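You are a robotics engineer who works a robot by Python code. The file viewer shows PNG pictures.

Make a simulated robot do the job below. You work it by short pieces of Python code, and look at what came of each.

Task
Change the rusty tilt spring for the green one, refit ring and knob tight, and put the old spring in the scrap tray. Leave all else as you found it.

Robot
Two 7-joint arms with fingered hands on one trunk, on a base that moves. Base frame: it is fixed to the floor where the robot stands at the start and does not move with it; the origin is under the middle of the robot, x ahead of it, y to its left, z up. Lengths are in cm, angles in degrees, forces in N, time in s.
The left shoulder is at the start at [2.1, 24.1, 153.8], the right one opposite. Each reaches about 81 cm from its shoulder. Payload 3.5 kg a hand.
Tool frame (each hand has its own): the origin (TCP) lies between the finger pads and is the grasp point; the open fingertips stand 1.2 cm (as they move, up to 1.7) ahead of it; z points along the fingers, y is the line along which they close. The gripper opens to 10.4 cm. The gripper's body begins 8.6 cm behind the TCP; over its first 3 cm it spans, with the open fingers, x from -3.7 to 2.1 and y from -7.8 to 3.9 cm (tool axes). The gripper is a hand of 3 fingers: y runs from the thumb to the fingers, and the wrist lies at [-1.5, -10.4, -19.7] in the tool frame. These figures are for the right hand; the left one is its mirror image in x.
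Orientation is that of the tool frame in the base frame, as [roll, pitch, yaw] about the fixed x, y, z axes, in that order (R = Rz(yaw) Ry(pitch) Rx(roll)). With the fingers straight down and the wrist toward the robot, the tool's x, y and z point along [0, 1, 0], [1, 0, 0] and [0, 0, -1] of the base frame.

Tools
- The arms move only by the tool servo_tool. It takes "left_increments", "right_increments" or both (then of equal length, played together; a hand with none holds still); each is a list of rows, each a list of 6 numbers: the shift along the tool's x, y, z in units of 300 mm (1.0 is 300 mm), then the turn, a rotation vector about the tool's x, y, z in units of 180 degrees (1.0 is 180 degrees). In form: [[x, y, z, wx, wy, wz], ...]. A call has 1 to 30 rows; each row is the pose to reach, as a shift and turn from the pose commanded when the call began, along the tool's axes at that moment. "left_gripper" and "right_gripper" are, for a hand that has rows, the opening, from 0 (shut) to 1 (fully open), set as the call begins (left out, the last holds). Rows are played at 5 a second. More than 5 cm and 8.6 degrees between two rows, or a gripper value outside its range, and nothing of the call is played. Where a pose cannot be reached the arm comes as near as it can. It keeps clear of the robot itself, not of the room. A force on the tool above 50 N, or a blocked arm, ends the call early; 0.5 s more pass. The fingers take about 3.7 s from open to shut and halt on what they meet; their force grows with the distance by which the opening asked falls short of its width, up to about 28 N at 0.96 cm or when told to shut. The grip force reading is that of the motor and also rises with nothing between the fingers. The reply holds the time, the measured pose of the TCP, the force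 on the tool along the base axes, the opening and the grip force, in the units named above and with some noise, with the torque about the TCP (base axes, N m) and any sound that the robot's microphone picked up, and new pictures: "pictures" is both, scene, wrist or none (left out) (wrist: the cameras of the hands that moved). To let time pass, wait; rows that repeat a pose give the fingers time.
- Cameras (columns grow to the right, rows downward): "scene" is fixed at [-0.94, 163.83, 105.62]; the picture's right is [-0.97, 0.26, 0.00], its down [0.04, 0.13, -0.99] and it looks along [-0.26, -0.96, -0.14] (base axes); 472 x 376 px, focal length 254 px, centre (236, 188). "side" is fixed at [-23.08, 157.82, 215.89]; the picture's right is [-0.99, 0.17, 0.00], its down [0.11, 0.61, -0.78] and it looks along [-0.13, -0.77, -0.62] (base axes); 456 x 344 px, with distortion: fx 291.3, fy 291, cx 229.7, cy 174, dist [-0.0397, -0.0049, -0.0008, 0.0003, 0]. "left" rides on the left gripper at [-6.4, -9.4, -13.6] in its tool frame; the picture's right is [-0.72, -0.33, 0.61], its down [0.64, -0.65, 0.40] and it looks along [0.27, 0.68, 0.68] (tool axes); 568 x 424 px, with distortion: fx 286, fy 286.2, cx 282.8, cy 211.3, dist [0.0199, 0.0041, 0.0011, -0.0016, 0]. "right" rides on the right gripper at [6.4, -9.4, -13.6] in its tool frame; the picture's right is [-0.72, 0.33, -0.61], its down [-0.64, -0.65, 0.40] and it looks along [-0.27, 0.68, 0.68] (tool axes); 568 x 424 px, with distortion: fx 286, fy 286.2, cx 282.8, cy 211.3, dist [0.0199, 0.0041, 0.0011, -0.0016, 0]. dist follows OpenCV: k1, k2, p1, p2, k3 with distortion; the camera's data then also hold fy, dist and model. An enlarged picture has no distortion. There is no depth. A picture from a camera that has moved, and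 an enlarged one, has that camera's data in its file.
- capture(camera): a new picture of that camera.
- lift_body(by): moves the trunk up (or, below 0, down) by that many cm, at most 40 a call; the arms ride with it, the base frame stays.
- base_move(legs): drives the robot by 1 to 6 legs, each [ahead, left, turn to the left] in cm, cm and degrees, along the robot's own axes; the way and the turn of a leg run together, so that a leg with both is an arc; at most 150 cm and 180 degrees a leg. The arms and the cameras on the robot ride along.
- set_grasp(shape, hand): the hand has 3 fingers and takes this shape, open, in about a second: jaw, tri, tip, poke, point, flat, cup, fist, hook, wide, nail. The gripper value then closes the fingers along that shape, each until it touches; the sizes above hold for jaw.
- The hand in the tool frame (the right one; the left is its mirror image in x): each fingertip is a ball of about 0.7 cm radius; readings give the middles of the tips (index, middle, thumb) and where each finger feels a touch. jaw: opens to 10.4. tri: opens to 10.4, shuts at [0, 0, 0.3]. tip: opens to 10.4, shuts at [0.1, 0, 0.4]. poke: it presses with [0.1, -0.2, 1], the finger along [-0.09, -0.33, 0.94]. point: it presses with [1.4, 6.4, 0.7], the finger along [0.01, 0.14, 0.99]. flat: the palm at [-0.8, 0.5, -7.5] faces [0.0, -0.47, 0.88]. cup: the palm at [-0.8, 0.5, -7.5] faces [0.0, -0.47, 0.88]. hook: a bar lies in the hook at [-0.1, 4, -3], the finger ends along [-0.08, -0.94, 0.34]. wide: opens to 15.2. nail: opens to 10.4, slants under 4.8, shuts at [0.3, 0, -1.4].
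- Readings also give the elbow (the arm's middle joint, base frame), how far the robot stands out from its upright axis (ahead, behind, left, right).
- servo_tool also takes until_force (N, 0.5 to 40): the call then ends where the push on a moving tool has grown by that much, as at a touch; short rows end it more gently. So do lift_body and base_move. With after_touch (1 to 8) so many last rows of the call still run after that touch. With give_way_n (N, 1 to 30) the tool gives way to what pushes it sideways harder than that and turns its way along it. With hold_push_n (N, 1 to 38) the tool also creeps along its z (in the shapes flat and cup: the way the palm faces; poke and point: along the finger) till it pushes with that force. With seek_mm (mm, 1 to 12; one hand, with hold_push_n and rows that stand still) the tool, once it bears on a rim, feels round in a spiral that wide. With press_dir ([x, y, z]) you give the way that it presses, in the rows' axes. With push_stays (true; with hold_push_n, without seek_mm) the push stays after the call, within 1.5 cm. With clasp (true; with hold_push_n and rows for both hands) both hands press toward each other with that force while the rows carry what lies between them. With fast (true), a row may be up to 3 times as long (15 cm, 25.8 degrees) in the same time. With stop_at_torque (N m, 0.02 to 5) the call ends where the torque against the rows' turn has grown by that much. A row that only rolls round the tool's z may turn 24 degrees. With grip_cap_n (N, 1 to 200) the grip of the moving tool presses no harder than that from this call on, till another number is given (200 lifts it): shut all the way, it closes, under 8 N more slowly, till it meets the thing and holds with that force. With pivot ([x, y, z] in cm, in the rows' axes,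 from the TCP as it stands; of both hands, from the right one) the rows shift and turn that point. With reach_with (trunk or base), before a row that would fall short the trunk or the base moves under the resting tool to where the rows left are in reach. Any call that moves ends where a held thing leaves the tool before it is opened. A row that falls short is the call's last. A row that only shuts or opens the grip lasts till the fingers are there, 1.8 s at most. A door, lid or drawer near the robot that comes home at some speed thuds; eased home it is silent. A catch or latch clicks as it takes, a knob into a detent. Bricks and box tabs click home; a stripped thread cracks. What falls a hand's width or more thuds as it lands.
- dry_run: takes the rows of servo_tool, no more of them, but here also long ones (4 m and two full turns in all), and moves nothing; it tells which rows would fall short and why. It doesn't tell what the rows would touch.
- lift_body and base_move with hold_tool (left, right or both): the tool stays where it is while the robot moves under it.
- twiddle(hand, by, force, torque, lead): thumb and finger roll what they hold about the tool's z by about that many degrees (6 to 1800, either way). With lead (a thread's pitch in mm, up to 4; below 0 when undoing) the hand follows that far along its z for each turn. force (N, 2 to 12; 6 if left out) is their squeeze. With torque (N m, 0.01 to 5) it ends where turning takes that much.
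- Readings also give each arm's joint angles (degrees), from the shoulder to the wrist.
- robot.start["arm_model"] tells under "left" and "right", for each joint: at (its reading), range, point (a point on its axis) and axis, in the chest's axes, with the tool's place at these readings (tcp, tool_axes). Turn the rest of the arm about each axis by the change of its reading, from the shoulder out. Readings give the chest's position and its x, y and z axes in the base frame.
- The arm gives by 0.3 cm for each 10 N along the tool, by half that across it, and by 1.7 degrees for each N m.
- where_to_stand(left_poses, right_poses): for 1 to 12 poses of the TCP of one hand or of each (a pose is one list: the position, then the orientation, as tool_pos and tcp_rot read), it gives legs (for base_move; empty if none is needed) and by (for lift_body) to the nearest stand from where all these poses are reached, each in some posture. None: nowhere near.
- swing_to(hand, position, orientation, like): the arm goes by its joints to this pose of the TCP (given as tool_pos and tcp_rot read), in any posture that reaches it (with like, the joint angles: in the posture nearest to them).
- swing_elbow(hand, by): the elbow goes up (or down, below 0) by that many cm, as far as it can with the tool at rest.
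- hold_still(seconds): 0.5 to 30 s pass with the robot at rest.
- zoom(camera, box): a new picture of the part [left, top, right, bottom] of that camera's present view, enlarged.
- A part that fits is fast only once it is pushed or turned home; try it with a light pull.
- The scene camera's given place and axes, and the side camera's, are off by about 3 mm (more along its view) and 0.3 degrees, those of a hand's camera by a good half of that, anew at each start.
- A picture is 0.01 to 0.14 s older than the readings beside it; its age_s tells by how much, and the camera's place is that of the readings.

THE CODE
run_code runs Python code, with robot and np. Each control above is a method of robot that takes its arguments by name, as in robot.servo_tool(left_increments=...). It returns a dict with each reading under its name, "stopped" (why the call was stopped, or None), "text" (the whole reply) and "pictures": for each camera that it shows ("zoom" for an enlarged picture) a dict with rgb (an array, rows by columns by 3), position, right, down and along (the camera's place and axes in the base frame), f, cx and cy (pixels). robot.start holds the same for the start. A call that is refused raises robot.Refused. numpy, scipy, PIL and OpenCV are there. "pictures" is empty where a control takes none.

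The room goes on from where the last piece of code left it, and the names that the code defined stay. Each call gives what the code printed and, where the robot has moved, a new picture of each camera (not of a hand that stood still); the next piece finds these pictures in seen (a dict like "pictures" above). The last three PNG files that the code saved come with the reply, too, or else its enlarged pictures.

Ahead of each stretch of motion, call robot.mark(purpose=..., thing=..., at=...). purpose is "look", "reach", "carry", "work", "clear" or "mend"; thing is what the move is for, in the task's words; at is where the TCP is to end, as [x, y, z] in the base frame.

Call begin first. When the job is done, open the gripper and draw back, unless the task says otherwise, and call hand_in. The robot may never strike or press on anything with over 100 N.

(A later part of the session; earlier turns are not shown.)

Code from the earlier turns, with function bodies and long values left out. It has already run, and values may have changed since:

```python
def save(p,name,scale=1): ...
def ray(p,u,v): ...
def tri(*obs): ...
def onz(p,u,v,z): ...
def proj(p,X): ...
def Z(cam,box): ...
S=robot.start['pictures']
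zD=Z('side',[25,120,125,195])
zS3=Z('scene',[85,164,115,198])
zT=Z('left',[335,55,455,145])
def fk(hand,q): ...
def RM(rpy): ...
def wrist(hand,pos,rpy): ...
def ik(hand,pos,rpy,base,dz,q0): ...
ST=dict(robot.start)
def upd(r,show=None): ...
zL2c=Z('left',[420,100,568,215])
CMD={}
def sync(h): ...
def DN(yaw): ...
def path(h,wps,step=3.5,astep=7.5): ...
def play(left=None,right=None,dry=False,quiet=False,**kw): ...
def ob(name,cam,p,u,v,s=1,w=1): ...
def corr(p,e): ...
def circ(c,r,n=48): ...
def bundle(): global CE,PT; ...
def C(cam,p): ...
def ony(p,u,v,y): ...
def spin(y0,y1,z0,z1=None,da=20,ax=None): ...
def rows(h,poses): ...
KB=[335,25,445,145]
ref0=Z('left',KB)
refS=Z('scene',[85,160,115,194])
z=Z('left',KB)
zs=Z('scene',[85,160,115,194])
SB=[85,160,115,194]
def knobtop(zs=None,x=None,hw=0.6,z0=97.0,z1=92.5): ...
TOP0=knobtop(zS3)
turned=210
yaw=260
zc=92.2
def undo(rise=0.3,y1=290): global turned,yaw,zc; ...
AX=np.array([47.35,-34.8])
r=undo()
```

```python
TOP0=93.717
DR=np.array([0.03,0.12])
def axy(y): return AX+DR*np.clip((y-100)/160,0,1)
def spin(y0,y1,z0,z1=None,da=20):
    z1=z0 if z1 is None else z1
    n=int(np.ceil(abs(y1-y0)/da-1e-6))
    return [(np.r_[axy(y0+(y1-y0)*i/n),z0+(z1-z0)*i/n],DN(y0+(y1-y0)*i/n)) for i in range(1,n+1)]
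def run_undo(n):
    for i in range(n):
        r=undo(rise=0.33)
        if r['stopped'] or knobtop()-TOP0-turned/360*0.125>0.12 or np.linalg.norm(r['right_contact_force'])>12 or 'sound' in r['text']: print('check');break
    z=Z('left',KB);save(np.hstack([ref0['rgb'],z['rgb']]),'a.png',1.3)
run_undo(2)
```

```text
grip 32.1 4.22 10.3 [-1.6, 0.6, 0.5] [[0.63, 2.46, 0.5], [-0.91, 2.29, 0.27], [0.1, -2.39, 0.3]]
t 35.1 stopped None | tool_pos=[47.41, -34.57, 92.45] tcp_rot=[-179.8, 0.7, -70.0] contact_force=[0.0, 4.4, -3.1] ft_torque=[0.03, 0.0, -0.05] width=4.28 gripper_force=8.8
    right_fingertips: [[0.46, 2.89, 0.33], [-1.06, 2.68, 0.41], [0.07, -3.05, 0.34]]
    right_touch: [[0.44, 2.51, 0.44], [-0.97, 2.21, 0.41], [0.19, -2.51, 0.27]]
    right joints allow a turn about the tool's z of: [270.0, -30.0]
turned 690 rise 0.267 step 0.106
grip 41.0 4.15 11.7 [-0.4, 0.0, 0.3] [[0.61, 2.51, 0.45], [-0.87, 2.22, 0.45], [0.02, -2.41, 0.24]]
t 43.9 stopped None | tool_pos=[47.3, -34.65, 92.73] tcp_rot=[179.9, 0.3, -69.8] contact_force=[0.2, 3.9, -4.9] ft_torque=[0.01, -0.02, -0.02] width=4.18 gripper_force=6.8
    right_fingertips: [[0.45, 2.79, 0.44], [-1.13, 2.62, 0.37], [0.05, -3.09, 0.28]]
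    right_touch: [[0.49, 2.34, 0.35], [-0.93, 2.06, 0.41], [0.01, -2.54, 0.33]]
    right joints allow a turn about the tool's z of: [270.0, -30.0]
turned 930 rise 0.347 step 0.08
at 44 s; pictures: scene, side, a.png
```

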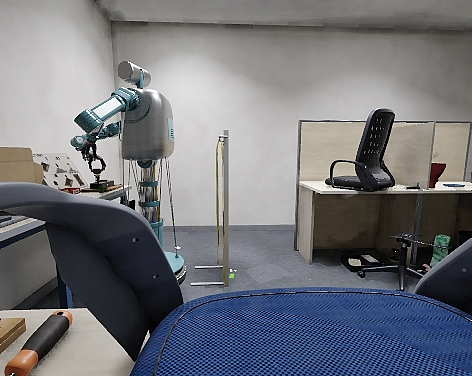

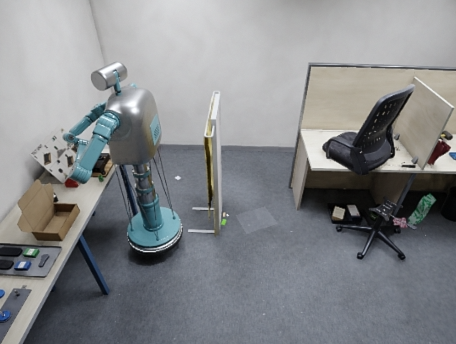

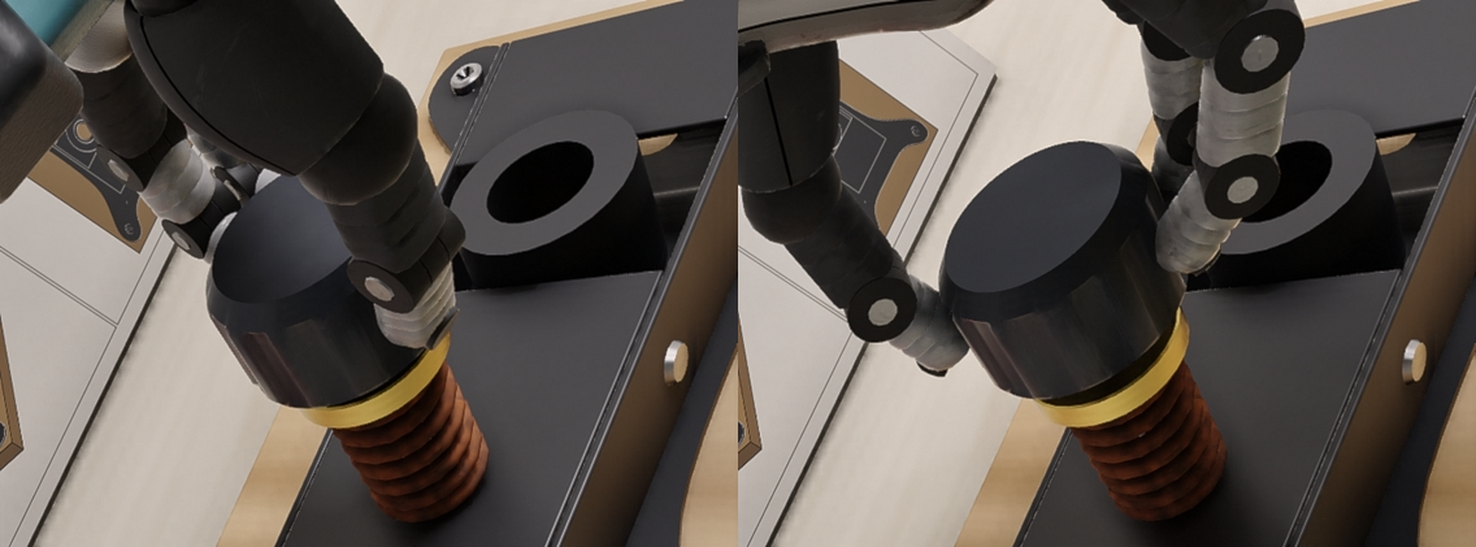

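```python
DR=np.array([0.03,0.2])
run_undo(3)
```

```text
grip 50.0 4.17 9.9 [0.4, -1.5, -0.2] [[0.55, 2.5, 0.35], [-0.84, 2.2, 0.29], [-0.01, -2.4, 0.37]]
t 53.0 stopped None | tool_pos=[47.18, -34.58, 92.6] tcp_rot=[179.9, 0.4, -69.6] contact_force=[1.7, 3.2, -2.3] ft_torque=[-0.01, 0.01, -0.02] width=4.17 gripper_force=7.2
    right_fingertips: [[0.61, 2.77, 0.35], [-1.06, 2.67, 0.42], [0.13, -3.08, 0.26]]
    right_touch: [[0.45, 2.25, 0.31], [-0.89, 2.1, 0.4], [0.12, -2.56, 0.27]]
    right joints allow a turn about the tool's z of: [270.0, -30.0]
turned 1170 rise 0.41 step 0.063
grip 58.7 4.14 8.4 [1.2, -1.6, 1.1] [[0.65, 2.5, 0.35], [-0.92, 2.17, 0.43], [0.14, -2.4, 0.29]]
t 61.7 stopped None | tool_pos=[47.28, -34.47, 92.71] tcp_rot=[179.7, 0.4, -69.7] contact_force=[0.2, 2.4, -4.4] ft_torque=[0.0, -0.03, -0.03] width=4.11 gripper_force=5.5
    right_fingertips: [[0.66, 2.84, 0.37], [-1.05, 2.51, 0.42], [0.09, -3.02, 0.33]]
    right_touch: [[0.61, 2.4, 0.37], [-0.93, 2.11, 0.42], [0.11, -2.6, 0.32]]
    right joints allow a turn about the tool's z of: [270.0, -30.0]
turned 1410 rise 0.511 step 0.101
grip 67.6 4.24 11.8 [1.7, -1.8, 0.4] [[0.64, 2.49, 0.44], [-0.93, 2.19, 0.46], [0.03, -2.39, 0.31]]
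t 70.7 stopped None | tool_pos=[47.15, -34.6, 93.02] tcp_rot=[-179.8, 0.3, -70.0] contact_force=[0.9, 0.1, -1.1] ft_torque=[0.01, -0.01, 0.01] width=4.2 gripper_force=6.7
    right_fingertips: [[0.55, 2.86, 0.41], [-1.17, 2.59, 0.41], [0.08, -3.12, 0.34]]
    right_touch: [[0.61, 2.33, 0.43], [-0.83, 2.07, 0.45], [0.08, -2.6, 0.37]]
    right joints allow a turn about the tool's z of: [270.0, -30.0]
turned 1650 rise 0.968 step 0.457
check
at 71 s; pictures: scene, right, side, a.png
```

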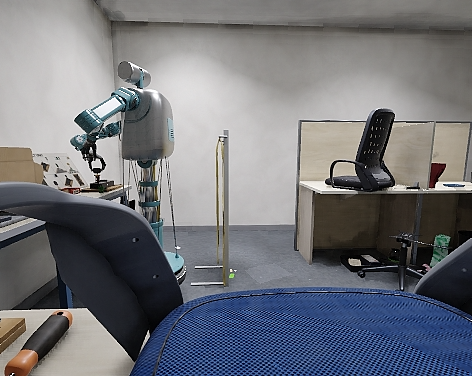

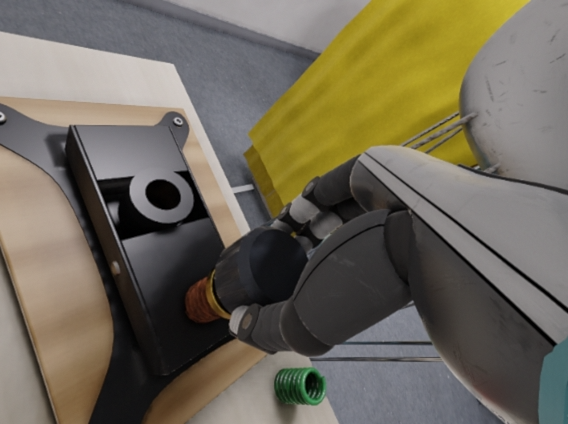

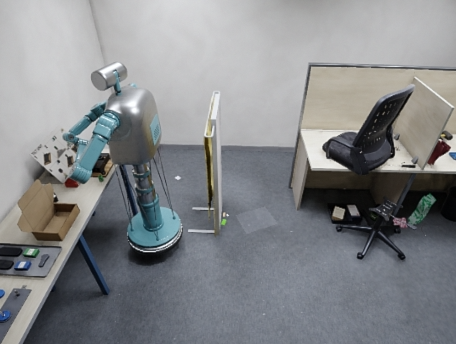

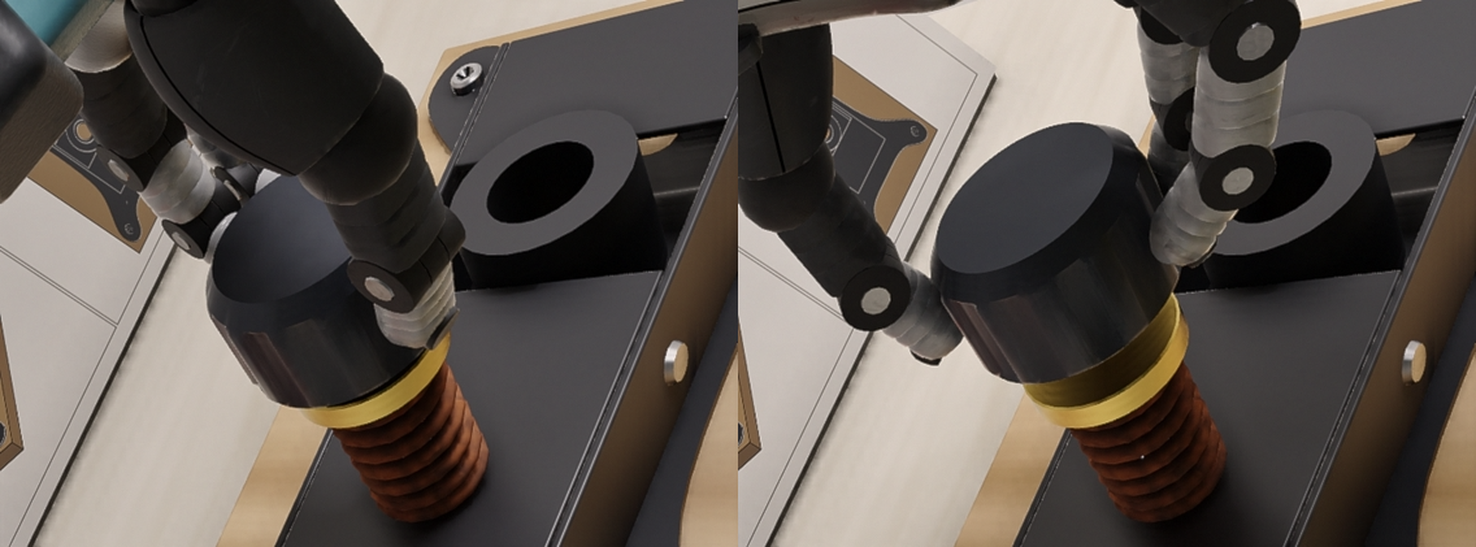

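```python
OFFPOSE=CMD['right'];zOff=Z('left',KB);zOffS=Z('scene',SB);zOffR=Z('right',[180,205,340,335])
robot.mark(purpose='carry',thing='knob',at=[45,-54,98])
p=CMD['right'][0]
r=play(right=path('right',[(p+[0,0,3.6],None)],step=0.6),right_gripper=0.34,until_force=7)
z=Z('left',[325,5,445,135]);save(z,'a.png',1.5)
zs=Z('scene',SB);save(zs,'b.png',2)
```

```text
t 72.7 stopped None | tool_pos=[47.17, -34.66, 96.52] tcp_rot=[-179.8, 0.2, -70.1] contact_force=[0.1, -0.8, -0.7] ft_torque=[0.0, 0.04, 0.01] width=3.94 gripper_force=12.5
    right_fingertips: [[0.55, 2.86, 0.41], [-1.01, 2.6, 0.36], [-0.04, -2.89, 0.22]]
    right_touch: [[0.66, 2.34, 0.36], [-0.82, 2.08, 0.39], [0.07, -2.51, 0.3]]
    right joints allow a turn about the tool's z of: [260.0, -40.0]
at 73 s; pictures: scene, right, side, a.png, b.png
```

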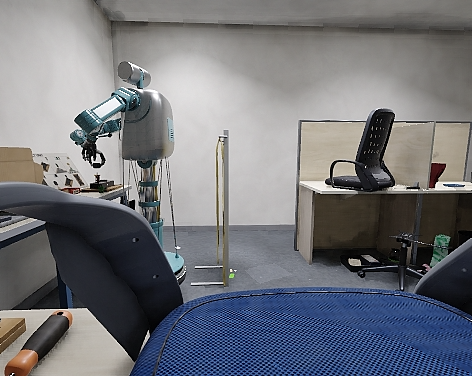

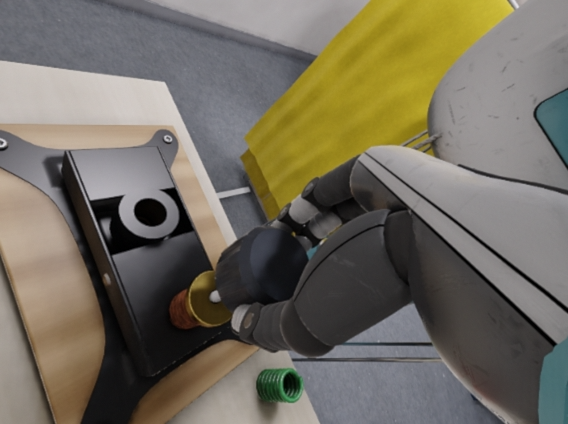

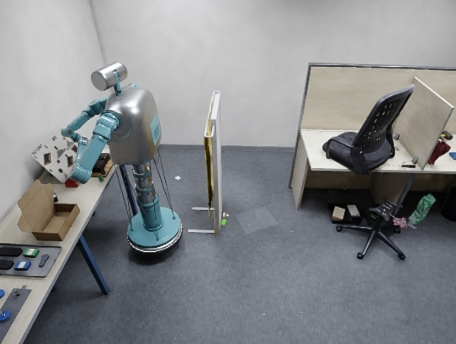

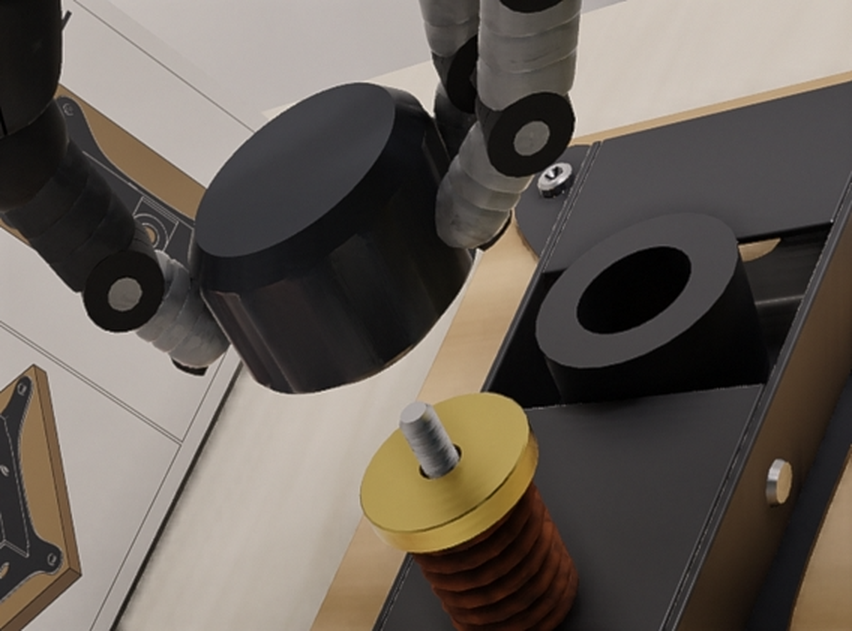

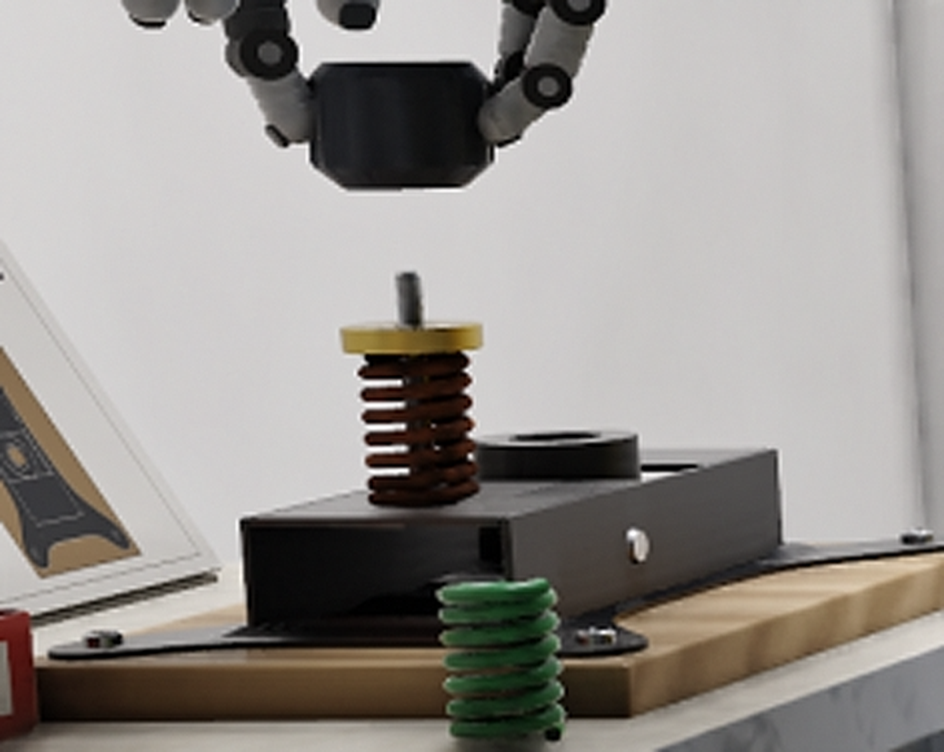

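```python
ABOVE=CMD['right'];zAbL=z;zAbS=zs;zAbR=Z('right',[180,205,340,335])
q=C('left',zL2c)
cs=[onz(q,u/1.5,v/1.5,84.0) for u,v in[(323,212),(632,402),(403,565),(140,362)]];print(cs,np.mean(cs,0))
print('stud top',tri((C('left',zAbL),416/1.5,412/1.5),(C('scene',zAbS),407/2,273/2)),'ring top',tri((C('left',zAbL),445/1.5,464/1.5),(C('scene',zAbS),411/2,326/2)))
KP=np.r_[np.mean(cs,0)[:2],86.35]
pr=path('right',[([46.6,-39,96],282),(KP+[0.3,1.5,5],262),(KP+[0,0,1.0],258,2.2)],step=3.2)
play(right=pr+path('right',[(KP,258)])[-1:],dry=True)
```

```text
[array([ 47.55, -51.93,  84.  ]), array([ 40.05, -50.28,  84.  ]), array([ 41.1 , -45.54,  84.  ]), array([ 48.49, -47.14,  84.  ])] [ 44.2975 -48.7225  84.    ]
stud top (array([ 47.32, -34.87,  91.46]), [0.07, 0.07]) ring top (array([ 47.28, -34.78,  89.76]), [0.09, 0.09])
9 rows: every row is in reach
right fingertips at the last pose, as now bent (base frame): [[41.3, -48.8, 85.8], [41.8, -47.2, 85.8], [47.1, -49.4, 85.9]]
at 73 s; pictures: scene, side, 098_zoom.png
```

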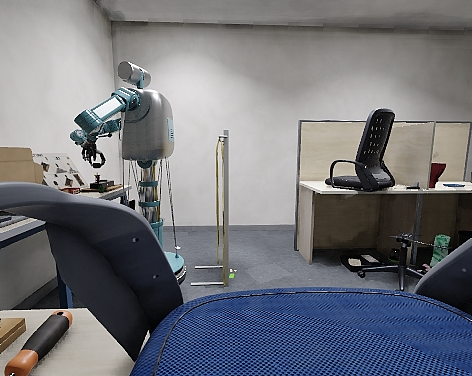

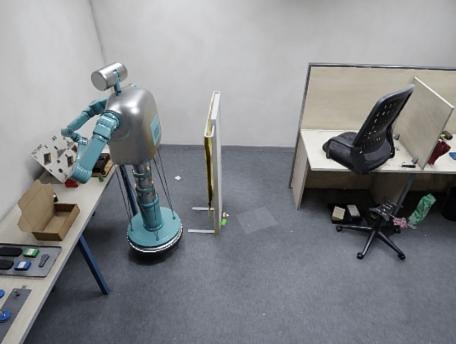

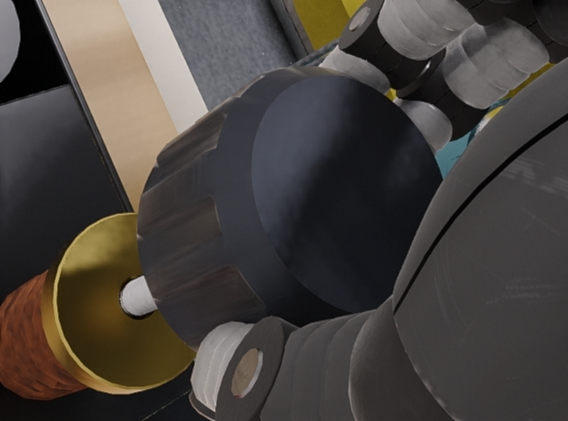

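```python
KP=np.array([44.3,-48.6,86.35])
robot.mark(purpose='carry',thing='knob',at=KP.tolist())
r=play(right=path('right',[([46.6,-39,96],282),(KP+[0.3,1.5,5],262),(KP+[0,0,0.9],258,2.2)],step=3.2),quiet=True)
r=play(right=path('right',[(KP+[0,0,-0.3],258)],step=0.2),until_force=3)
z=Z('left',[380,10,510,107]);save(z,'a.png',1.5)
zs=Z('scene',SB);save(zs,'b.png',2)
```

```text
t 76.4 stopped stopped in row 6 (right hand): the force on the tool changed by as much as was asked; the commanded pose now lies on the row's line, as far along as the tool got | tool_pos=[44.06, -48.85, 86.28] tcp_rot=[179.8, -0.2, -101.9] contact_force=[1.0, -0.6, 0.7] ft_torque=[-0.01, 0.02, 0.0] width=3.98 gripper_force=12.1
    right_fingertips: [[0.67, 2.75, 0.38], [-1.01, 2.6, 0.36], [0.14, -2.96, 0.31]]
    right_touch: [[0.63, 2.42, 0.44], [-0.92, 2.13, 0.47], [0.24, -2.49, 0.31]]
    right joints allow a turn about the tool's z of: [110.0, -50.0]
    stopped in row 6 (right hand): the force on the tool changed by as much as was asked; the commanded pose now lies on the row's line, as far along as the tool got
at 76 s; pictures: scene, right, side, a.png, b.png
```

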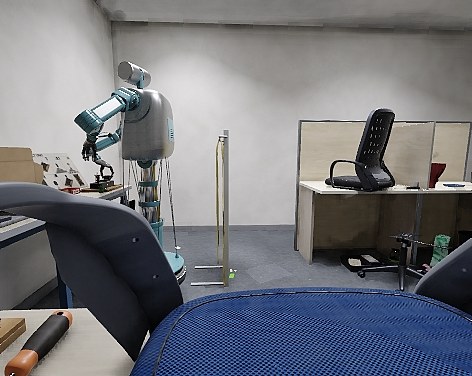

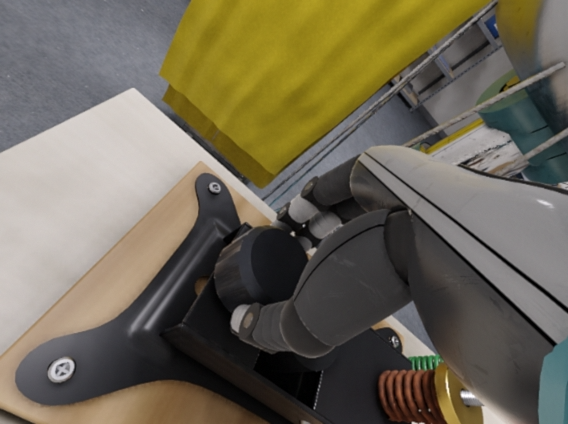

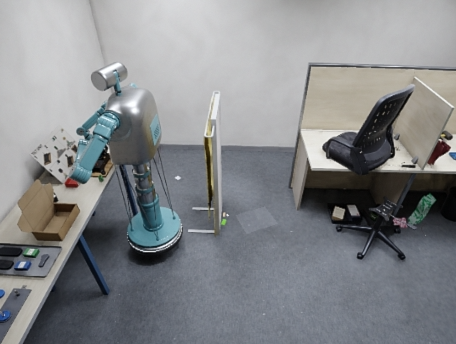

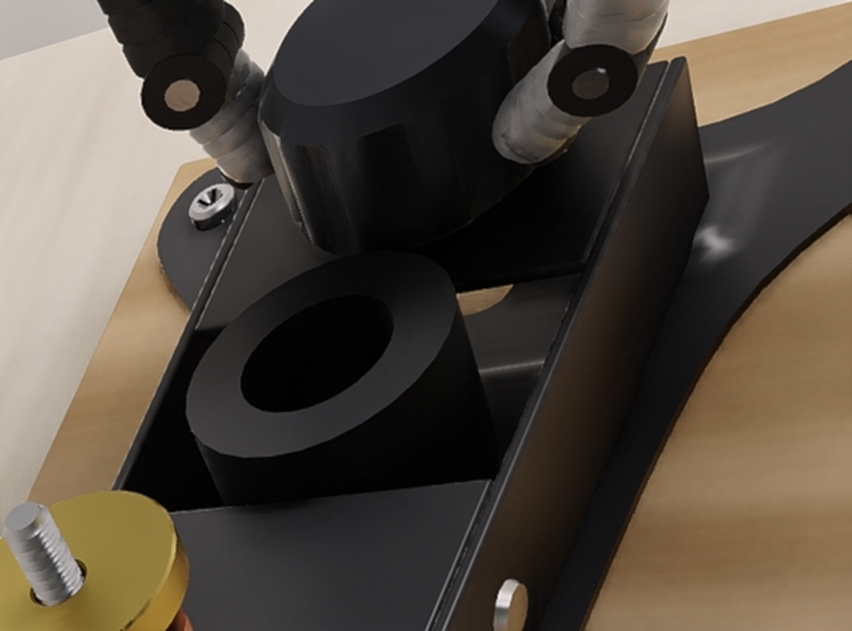

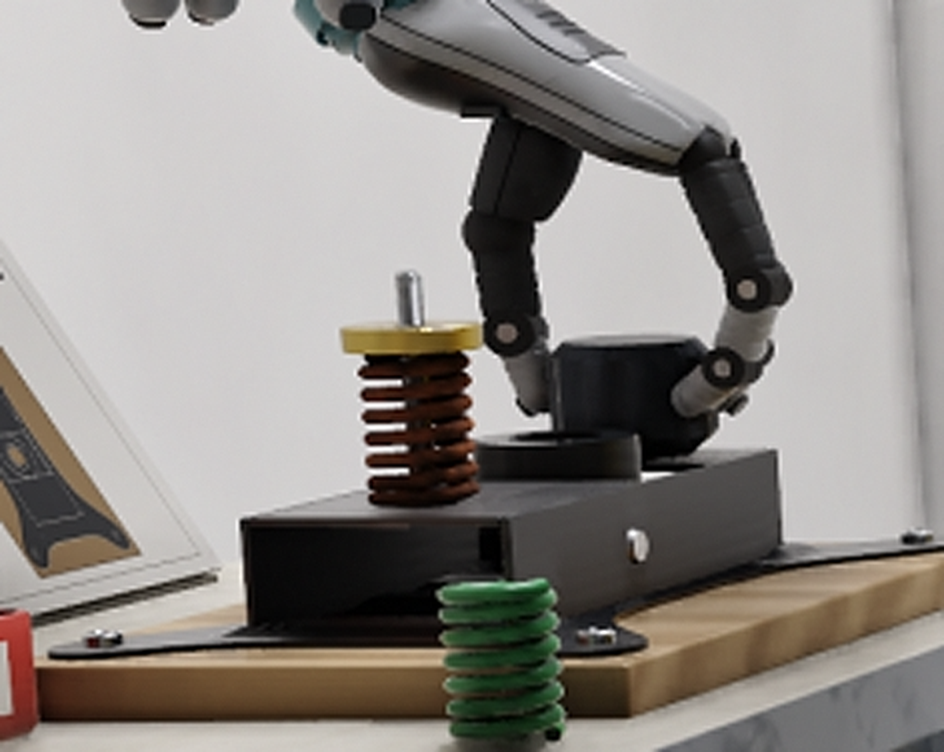

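```python
KP=np.array([44.3,-48.6,86.33]);CMD['right']=(KP.copy(),DN(258))
RP=np.array([47.4,-34.78,89.85])
robot.mark(purpose='reach',thing='ring',at=RP.tolist())
pr=[CMD['right']]+path('right',[(KP+[0,0,3.8],258,1.4),([45,-45,93],228),(RP+[0,-0.5,3.6],155),(RP+[0,0,1.5],150,1.2),(RP,150,0.8)],step=3,astep=8.3)
r=play(right=pr,right_gripper=0.6)
z=Z('left',KB);save(z,'a.png',1.5)
zs=Z('scene',SB);save(zs,'b.png',2)
zr=Z('right',[200,195,360,325]);save(zr,'c.png',1.5)
```

```text
t 82.0 stopped None | tool_pos=[47.19, -34.86, 89.89] tcp_rot=[180.0, 0.1, 150.1] contact_force=[-0.1, -0.3, -1.2] ft_torque=[0.0, 0.0, -0.01] width=6.2 gripper_force=0.1
    right_fingertips: [[0.58, 3.86, 0.45], [-1.1, 3.89, 0.36], [-0.01, -3.99, 0.19]]
    right joints allow a turn about the tool's z of: [140.0, -170.0]
at 82 s; pictures: scene, right, side, a.png, b.png, c.png
```

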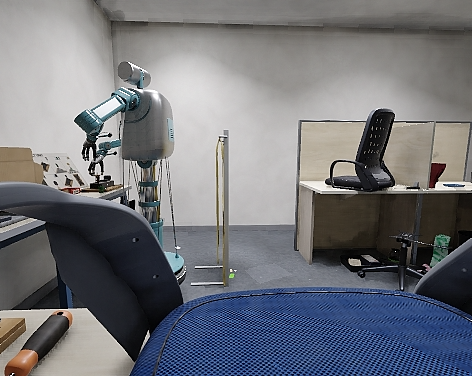

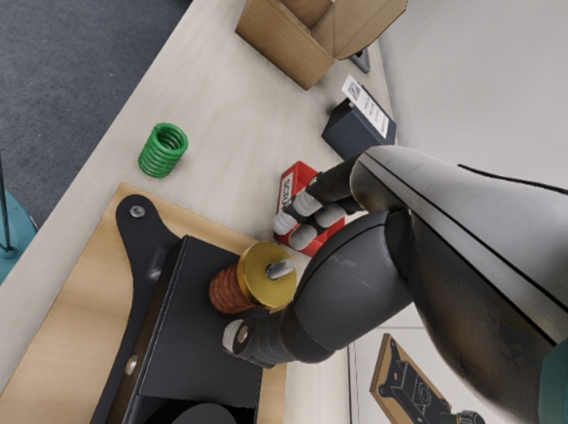

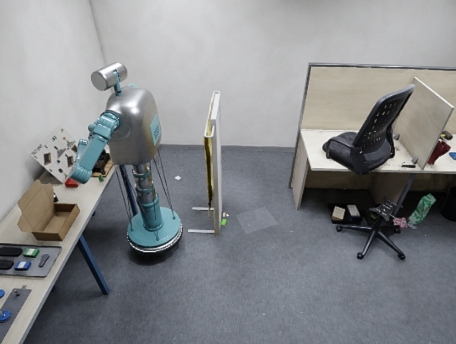

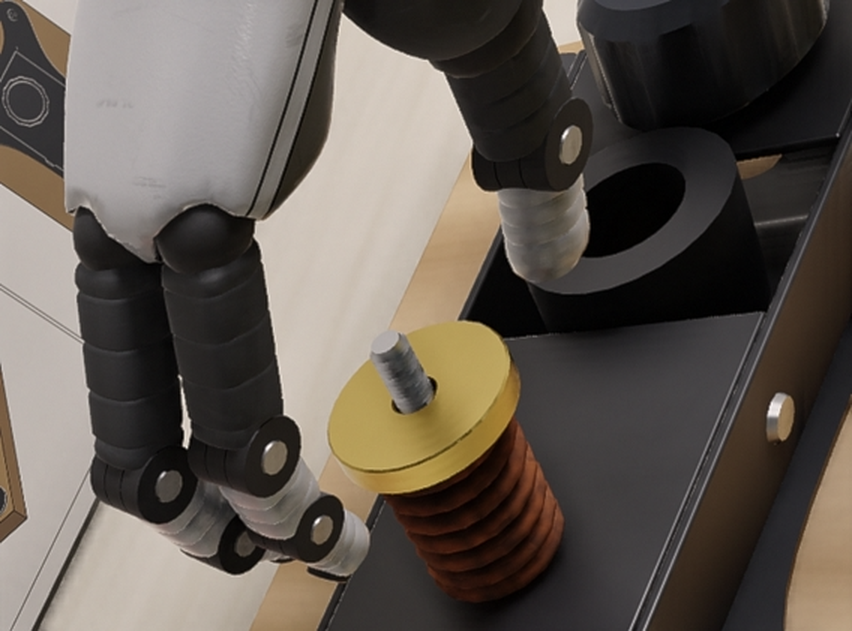

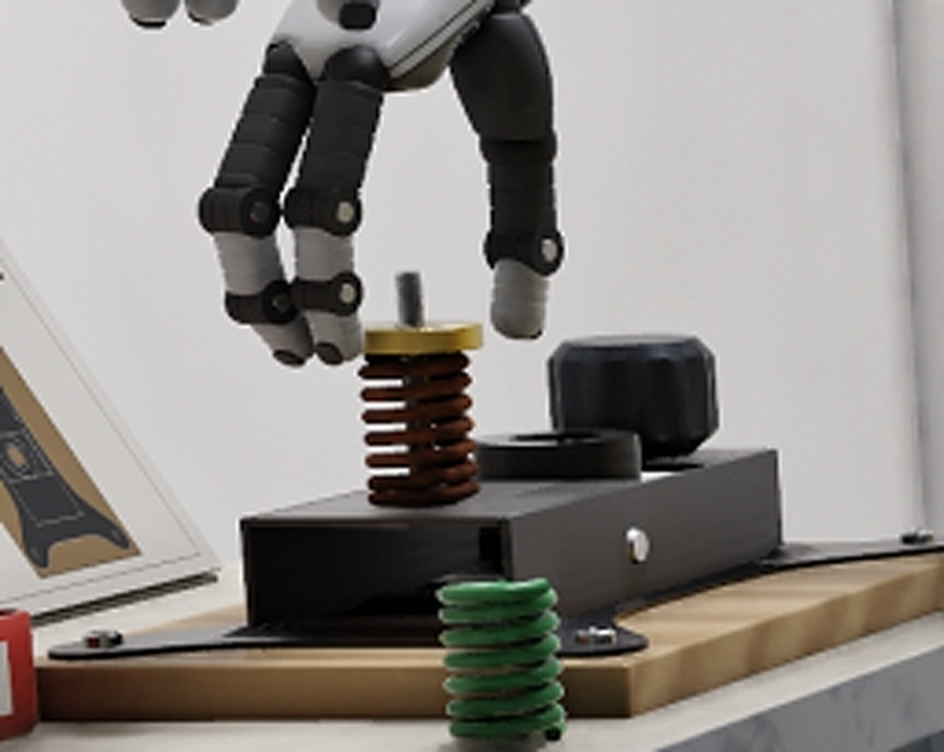

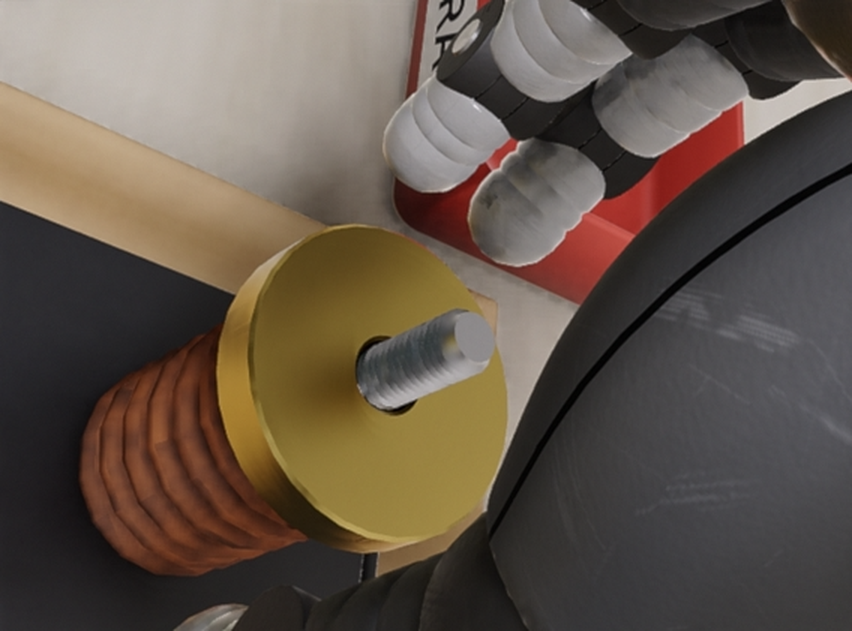

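```python
zR4=zr;zL4=z;zS4=zs
print('stud',tri((C('right',zR4),473/1.5,337/1.5),(C('left',zL4),386/1.5,342/1.5),(C('scene',zS4),407/2,273/2)))
print('ring',tri((C('right',zR4),389/1.5,376/1.5),(C('left',zL4),414/1.5,395/1.5),(C('scene',zS4),411/2,326/2)))
zRg4=Z('right',[110,115,230,225]);save(zRg4,'c.png',1.5)
RP=RP+[0.03,0,-0.1]
r=play(right=[(RP,DN(150))]*3,right_gripper=0.0,grip_cap_n=10)
zr=Z('right',[200,195,360,325]);save(zr,'b.png',1.5)
z=Z('left',KB);save(z,'a.png',1.5)
```

```text
stud (array([ 47.35, -34.85,  91.48]), [0.04, 0.07, 0.03])
ring (array([ 47.37, -34.86,  89.8 ]), [0.06, 0.06, 0.02])
t 83.0 stopped None | tool_pos=[47.14, -34.8, 89.7] tcp_rot=[-179.9, 0.1, 150.2] contact_force=[0.4, 0.5, 0.1] ft_torque=[0.0, 0.02, -0.03] width=3.87 gripper_force=0.2
    right_mean force: [0.14, 0.13, -0.21]
    right_fingertips: [[0.54, 2.66, 0.4], [-1.13, 2.5, 0.47], [-0.04, -2.88, 0.39]]
    right_touch: [-, [-0.8, 1.89, 0.53], -]
    right joints allow a turn about the tool's z of: [140.0, -170.0]
at 83 s; pictures: scene, right, side, c.png, b.png, a.png
```

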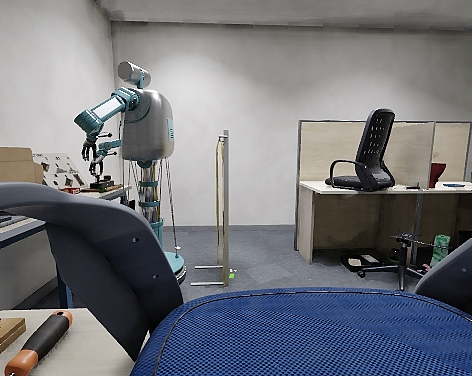

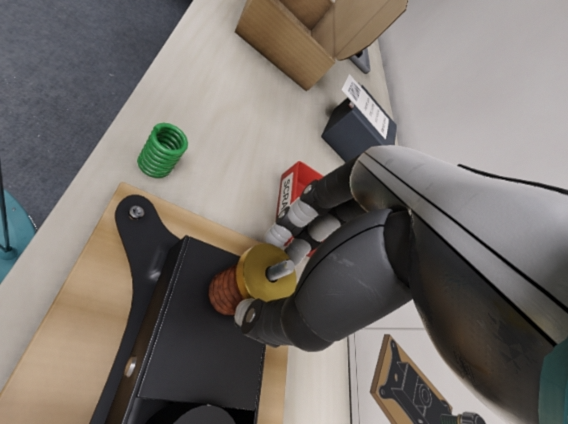

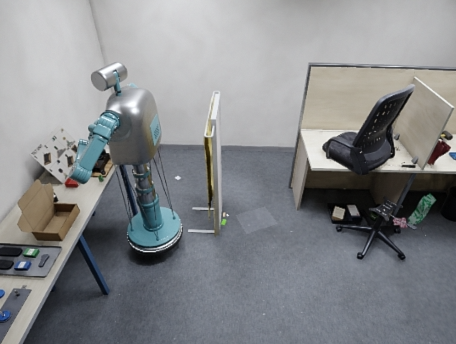

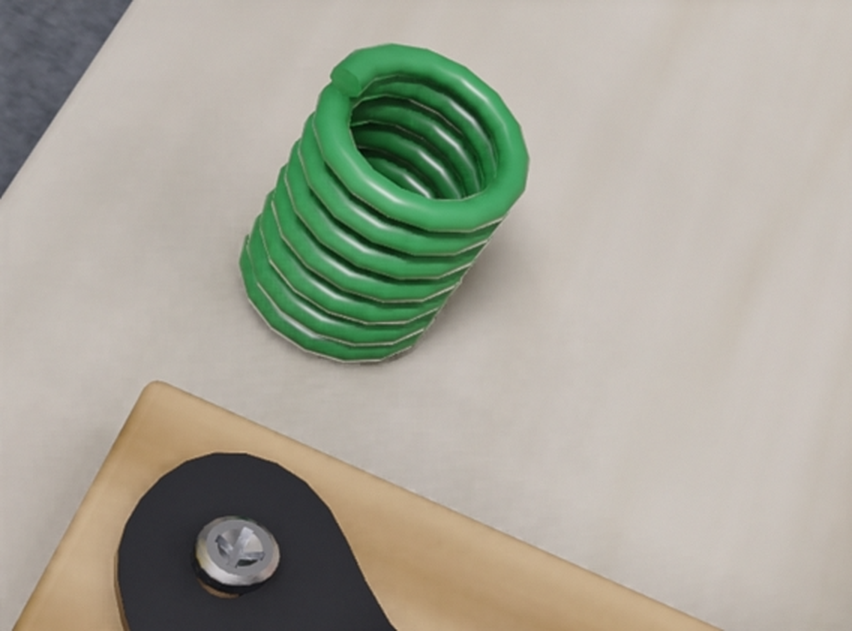

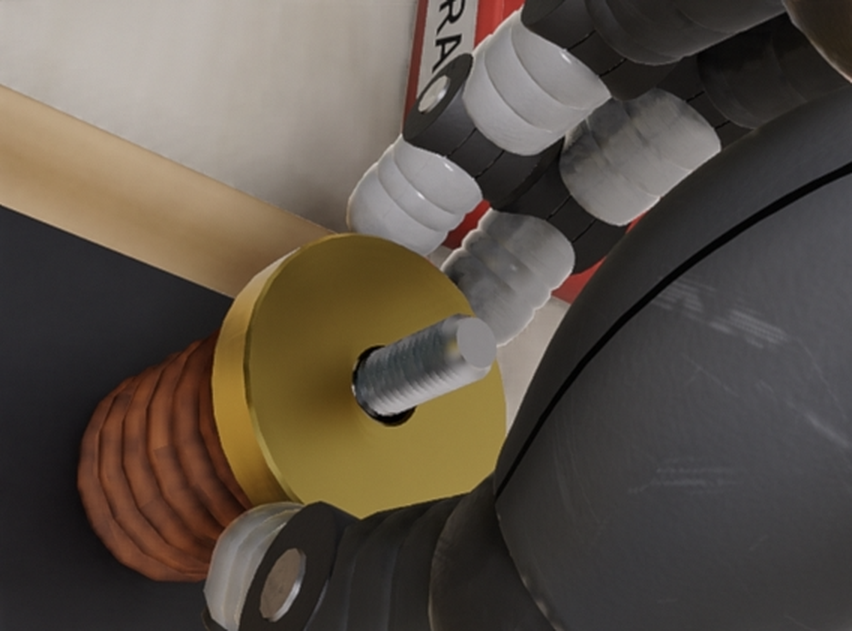

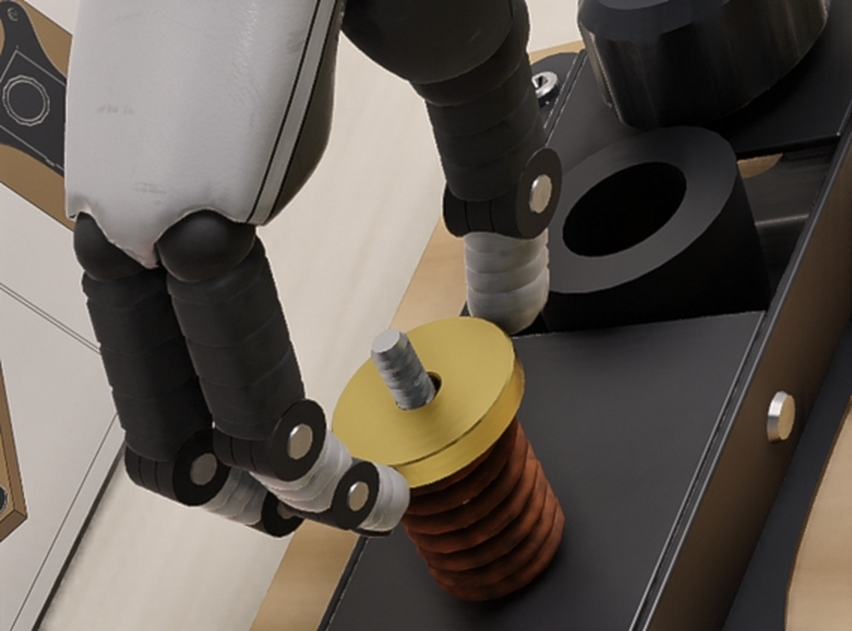

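```python
r=play(right=[CMD['right']]*2)
zRing0=Z('right',[200,195,360,325]);save(zRing0,'c.png',1.5)
if r['right_gripper_force']>5:
    robot.mark(purpose='carry',thing='ring',at=[46,-55,97])
    r=play(right=path('right',[(RP+[0,0,3.6],None)],step=0.5),until_force=6)
zr=Z('right',[200,195,360,325]);save(zr,'b.png',1.5)
z=Z('left',KB);zs=Z('scene',SB)
def pair(a,b,name,s=1.4):
    h=max(a['rgb'].shape[0],b['rgb'].shape[0])
    f=lambda x:np.pad(x['rgb'],((0,h-x['rgb'].shape[0]),(0,0),(0,0)))
    save(np.hstack([f(a),f(b)]),name,s)
pair(z,zs,'a.png')
```

```text
t 84.2 stopped None | tool_pos=[47.19, -34.75, 89.72] tcp_rot=[180.0, 0.1, 150.2] contact_force=[0.9, 2.6, -0.1] ft_torque=[0.0, -0.01, 0.01] width=3.23 gripper_force=9.9
    right_mean force: [1.49, 2.33, -0.2]
    right_fingertips: [[0.65, 2.22, 0.44], [-1.1, 2.2, 0.38], [-0.02, -2.54, 0.39]]
    right_touch: [[0.45, 1.84, 0.43], [-0.85, 1.85, 0.41], [0.02, -1.88, 0.32]]
    right joints allow a turn about the tool's z of: [140.0, -170.0]
t 86.1 stopped None | tool_pos=[47.33, -34.89, 93.35] tcp_rot=[179.9, 0.1, 150.1] contact_force=[0.6, 0.1, -0.6] ft_torque=[-0.01, -0.04, -0.02] width=3.28 gripper_force=9.6
    right_fingertips: [[0.65, 2.22, 0.44], [-1.1, 2.2, 0.38], [-0.02, -2.54, 0.39]]
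    right_touch: [[0.58, 1.83, 0.36], [-0.83, 1.69, 0.4], [0.1, -1.98, 0.25]]
    right joints allow a turn about the tool's z of: [120.0, -170.0]
at 86 s; pictures: scene, right, side, c.png, b.png, a.png
```

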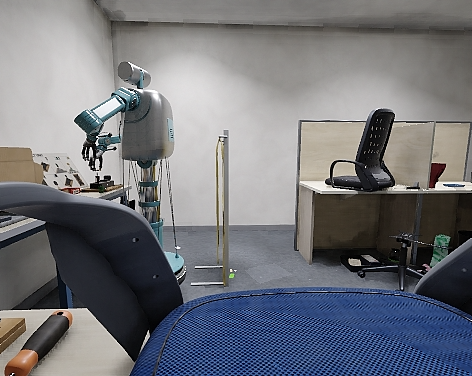

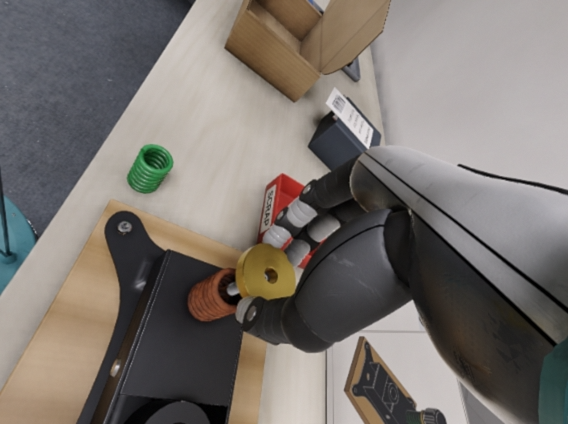

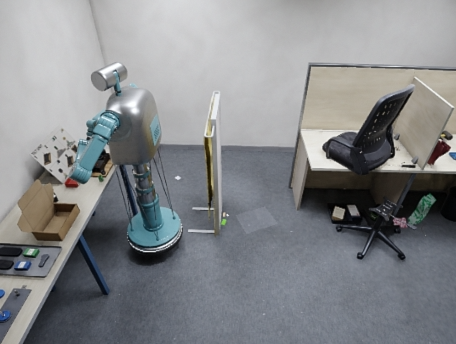

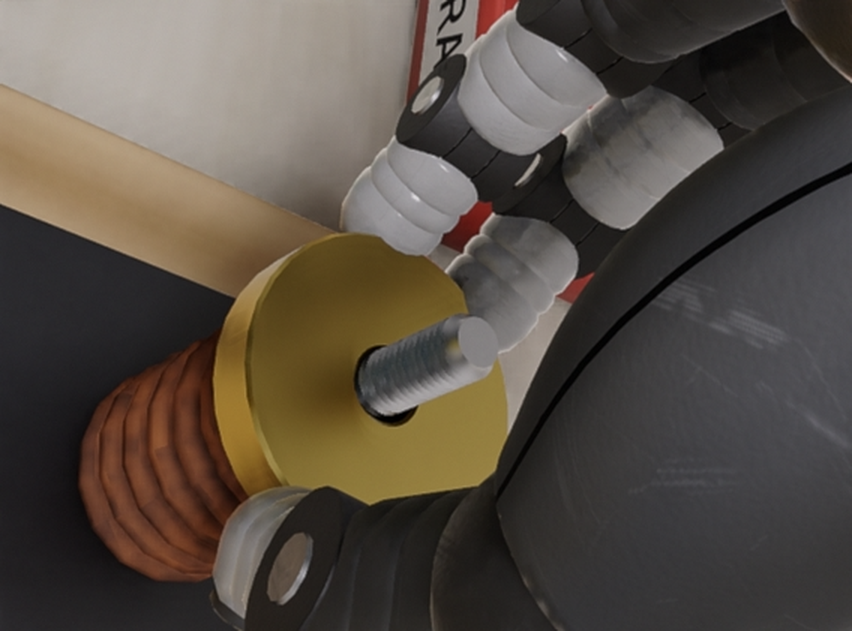

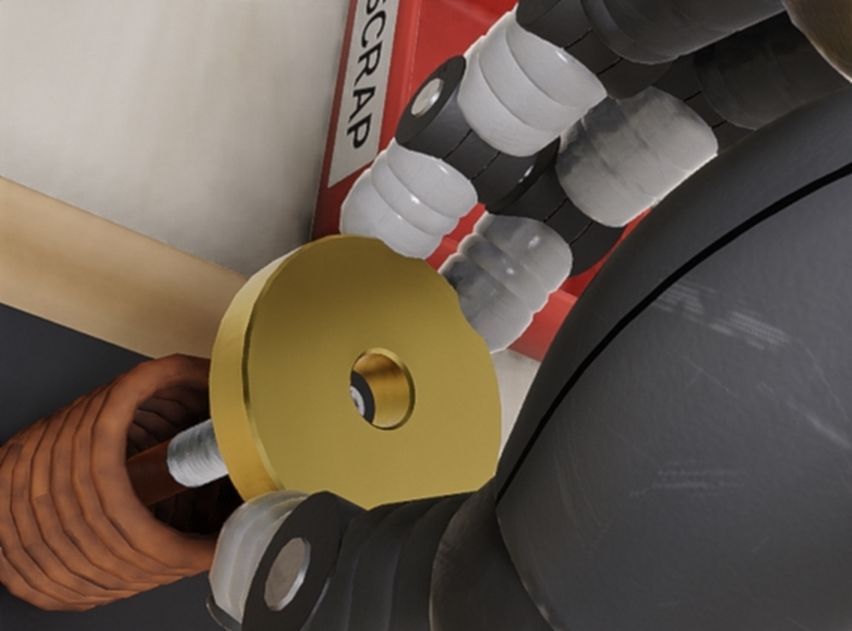

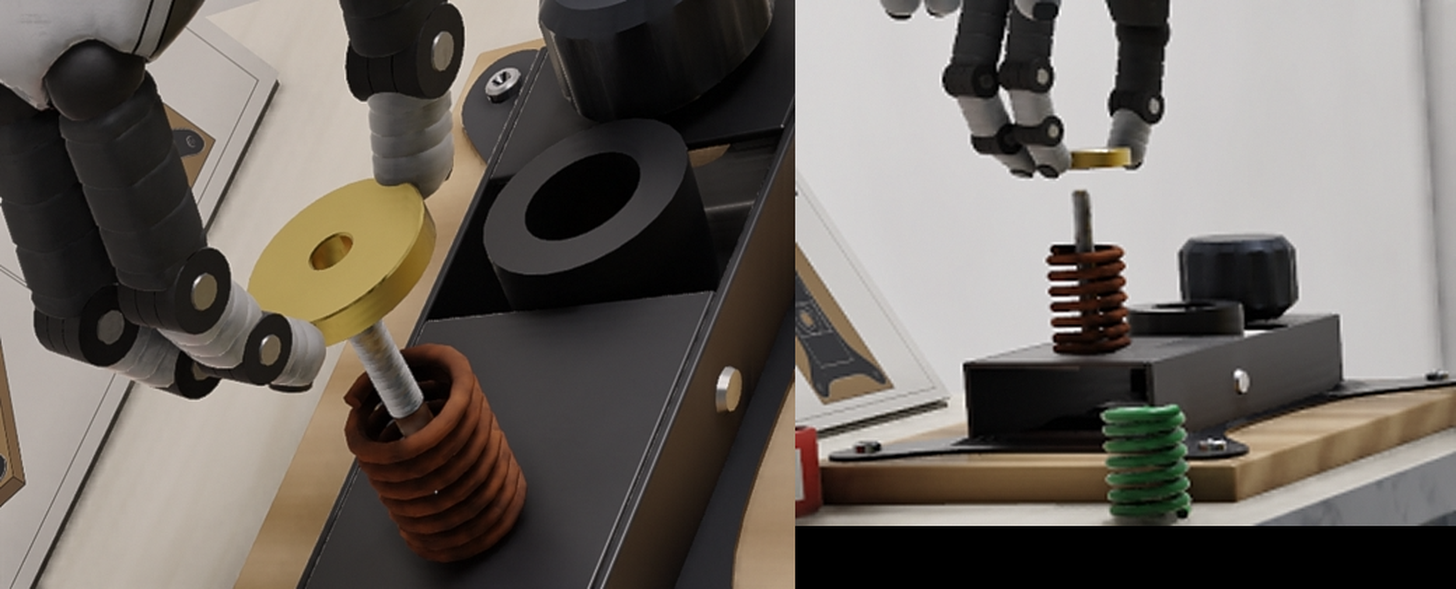

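```python
zRing1=zr;zRingL1=z;zRingS1=zs
ob('stud','right',zR4,473,337,1.5);ob('stud','left',zL4,386,342,1.5);ob('stud','scene',zS4,407,273,2)
ob('green','right',zRg4,423,135,1.5);ob('wire','right',zRg4,346,81,1.5);ob('sNL','right',zRg4,239,546,1.5)
bundle()
print('tray',[tri((C('left',zT),a/1.5,b/1.5),(C('side',zD),c/2,d/2))[0] for a,b,c,d in[(592,222,530,502),(195,505,479,584),(93,330,367,580),(447,68,428,499)]])
print(CMD['left'][0],ST['left_tool_pos'],ST['left_tcp_rot'],zL4['position'])
def truepose(h,p):
    sx=1 if h=='right' else -1
    B=np.stack([p['right'],p['down'],p['along']],1)
    p0=S[h];B0=np.stack([p0['right'],p0['down'],p0['along']],1)
    return B
LY=45
pl=path('left',[([47.35,-34.85,95],LY),([47.35,-34.85,88],LY),([47.35,-34.85,96.5],LY),([62.2,-22.7,90],LY),([62.2,-22.7,82.3],LY),([60,-22.7,87],LY),([42.3,-21.6,87],LY),([42.3,-21.6,82],LY),([47.35,-34.85,96.5],LY)],step=10)
play(left=pl,right=path('right',[([45,-54,96],150)],step=10),dry=True)
```

```text
rms 0.55
left [ 0.03  0.14  0.05  0.23 -0.02  0.05]
right [ 0.17 -0.13  0.21  0.12  0.04 -0.01]
scene [-0.05  0.02  0.07 -0.1  -0.03 -0.06]
side [ 0.02 -0.   -0.    0.05  0.13 -0.04]
bF [ 52.07 -32.47  83.97] [0.07 0.07 0.17]
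bN [ 44.07 -30.73  83.99] [0.06 0.06 0.16]
green [ 42.36 -21.53  82.79] [0.06 0.06 0.16]
knob [ 47.34 -34.75  93.8 ] [0.06 0.06 0.15]
sFL [ 55.81 -31.17  80.68] [0.07 0.07 0.17]
sFR [ 50.53 -55.57  80.72] [0.1  0.09 0.2 ]
sNL [ 41.17 -28.02  80.67] [0.06 0.06 0.16]
stud [ 47.32 -34.81  91.46] [0.06 0.06 0.15]
wire [ 41.09 -21.21  82.91] [0.06 0.06 0.16]
tray [array([ 56.33, -26.71,  82.24]), array([ 58.22, -16.44,  82.13]), array([ 67.04, -18.32,  81.95]), array([ 64.79, -28.61,  81.97])]
[ 44.88 -11.86 101.12] [44.8, -11.9, 101.05] [179.9, 0.1, 45.3] [ 33.67  -9.91 114.58]
16 rows: every row is in reach
left fingertips at the last pose, as now bent (base frame): [[49.5, -37.9, 96.0], [50.7, -36.7, 96.0], [44.6, -32.2, 96.1]]
right fingertips at the last pose, as now bent (base frame): [[45.4, -51.7, 95.5], [46.9, -52.7, 95.5], [43.6, -56.2, 95.6]]
at 86 s; pictures: scene, side
```

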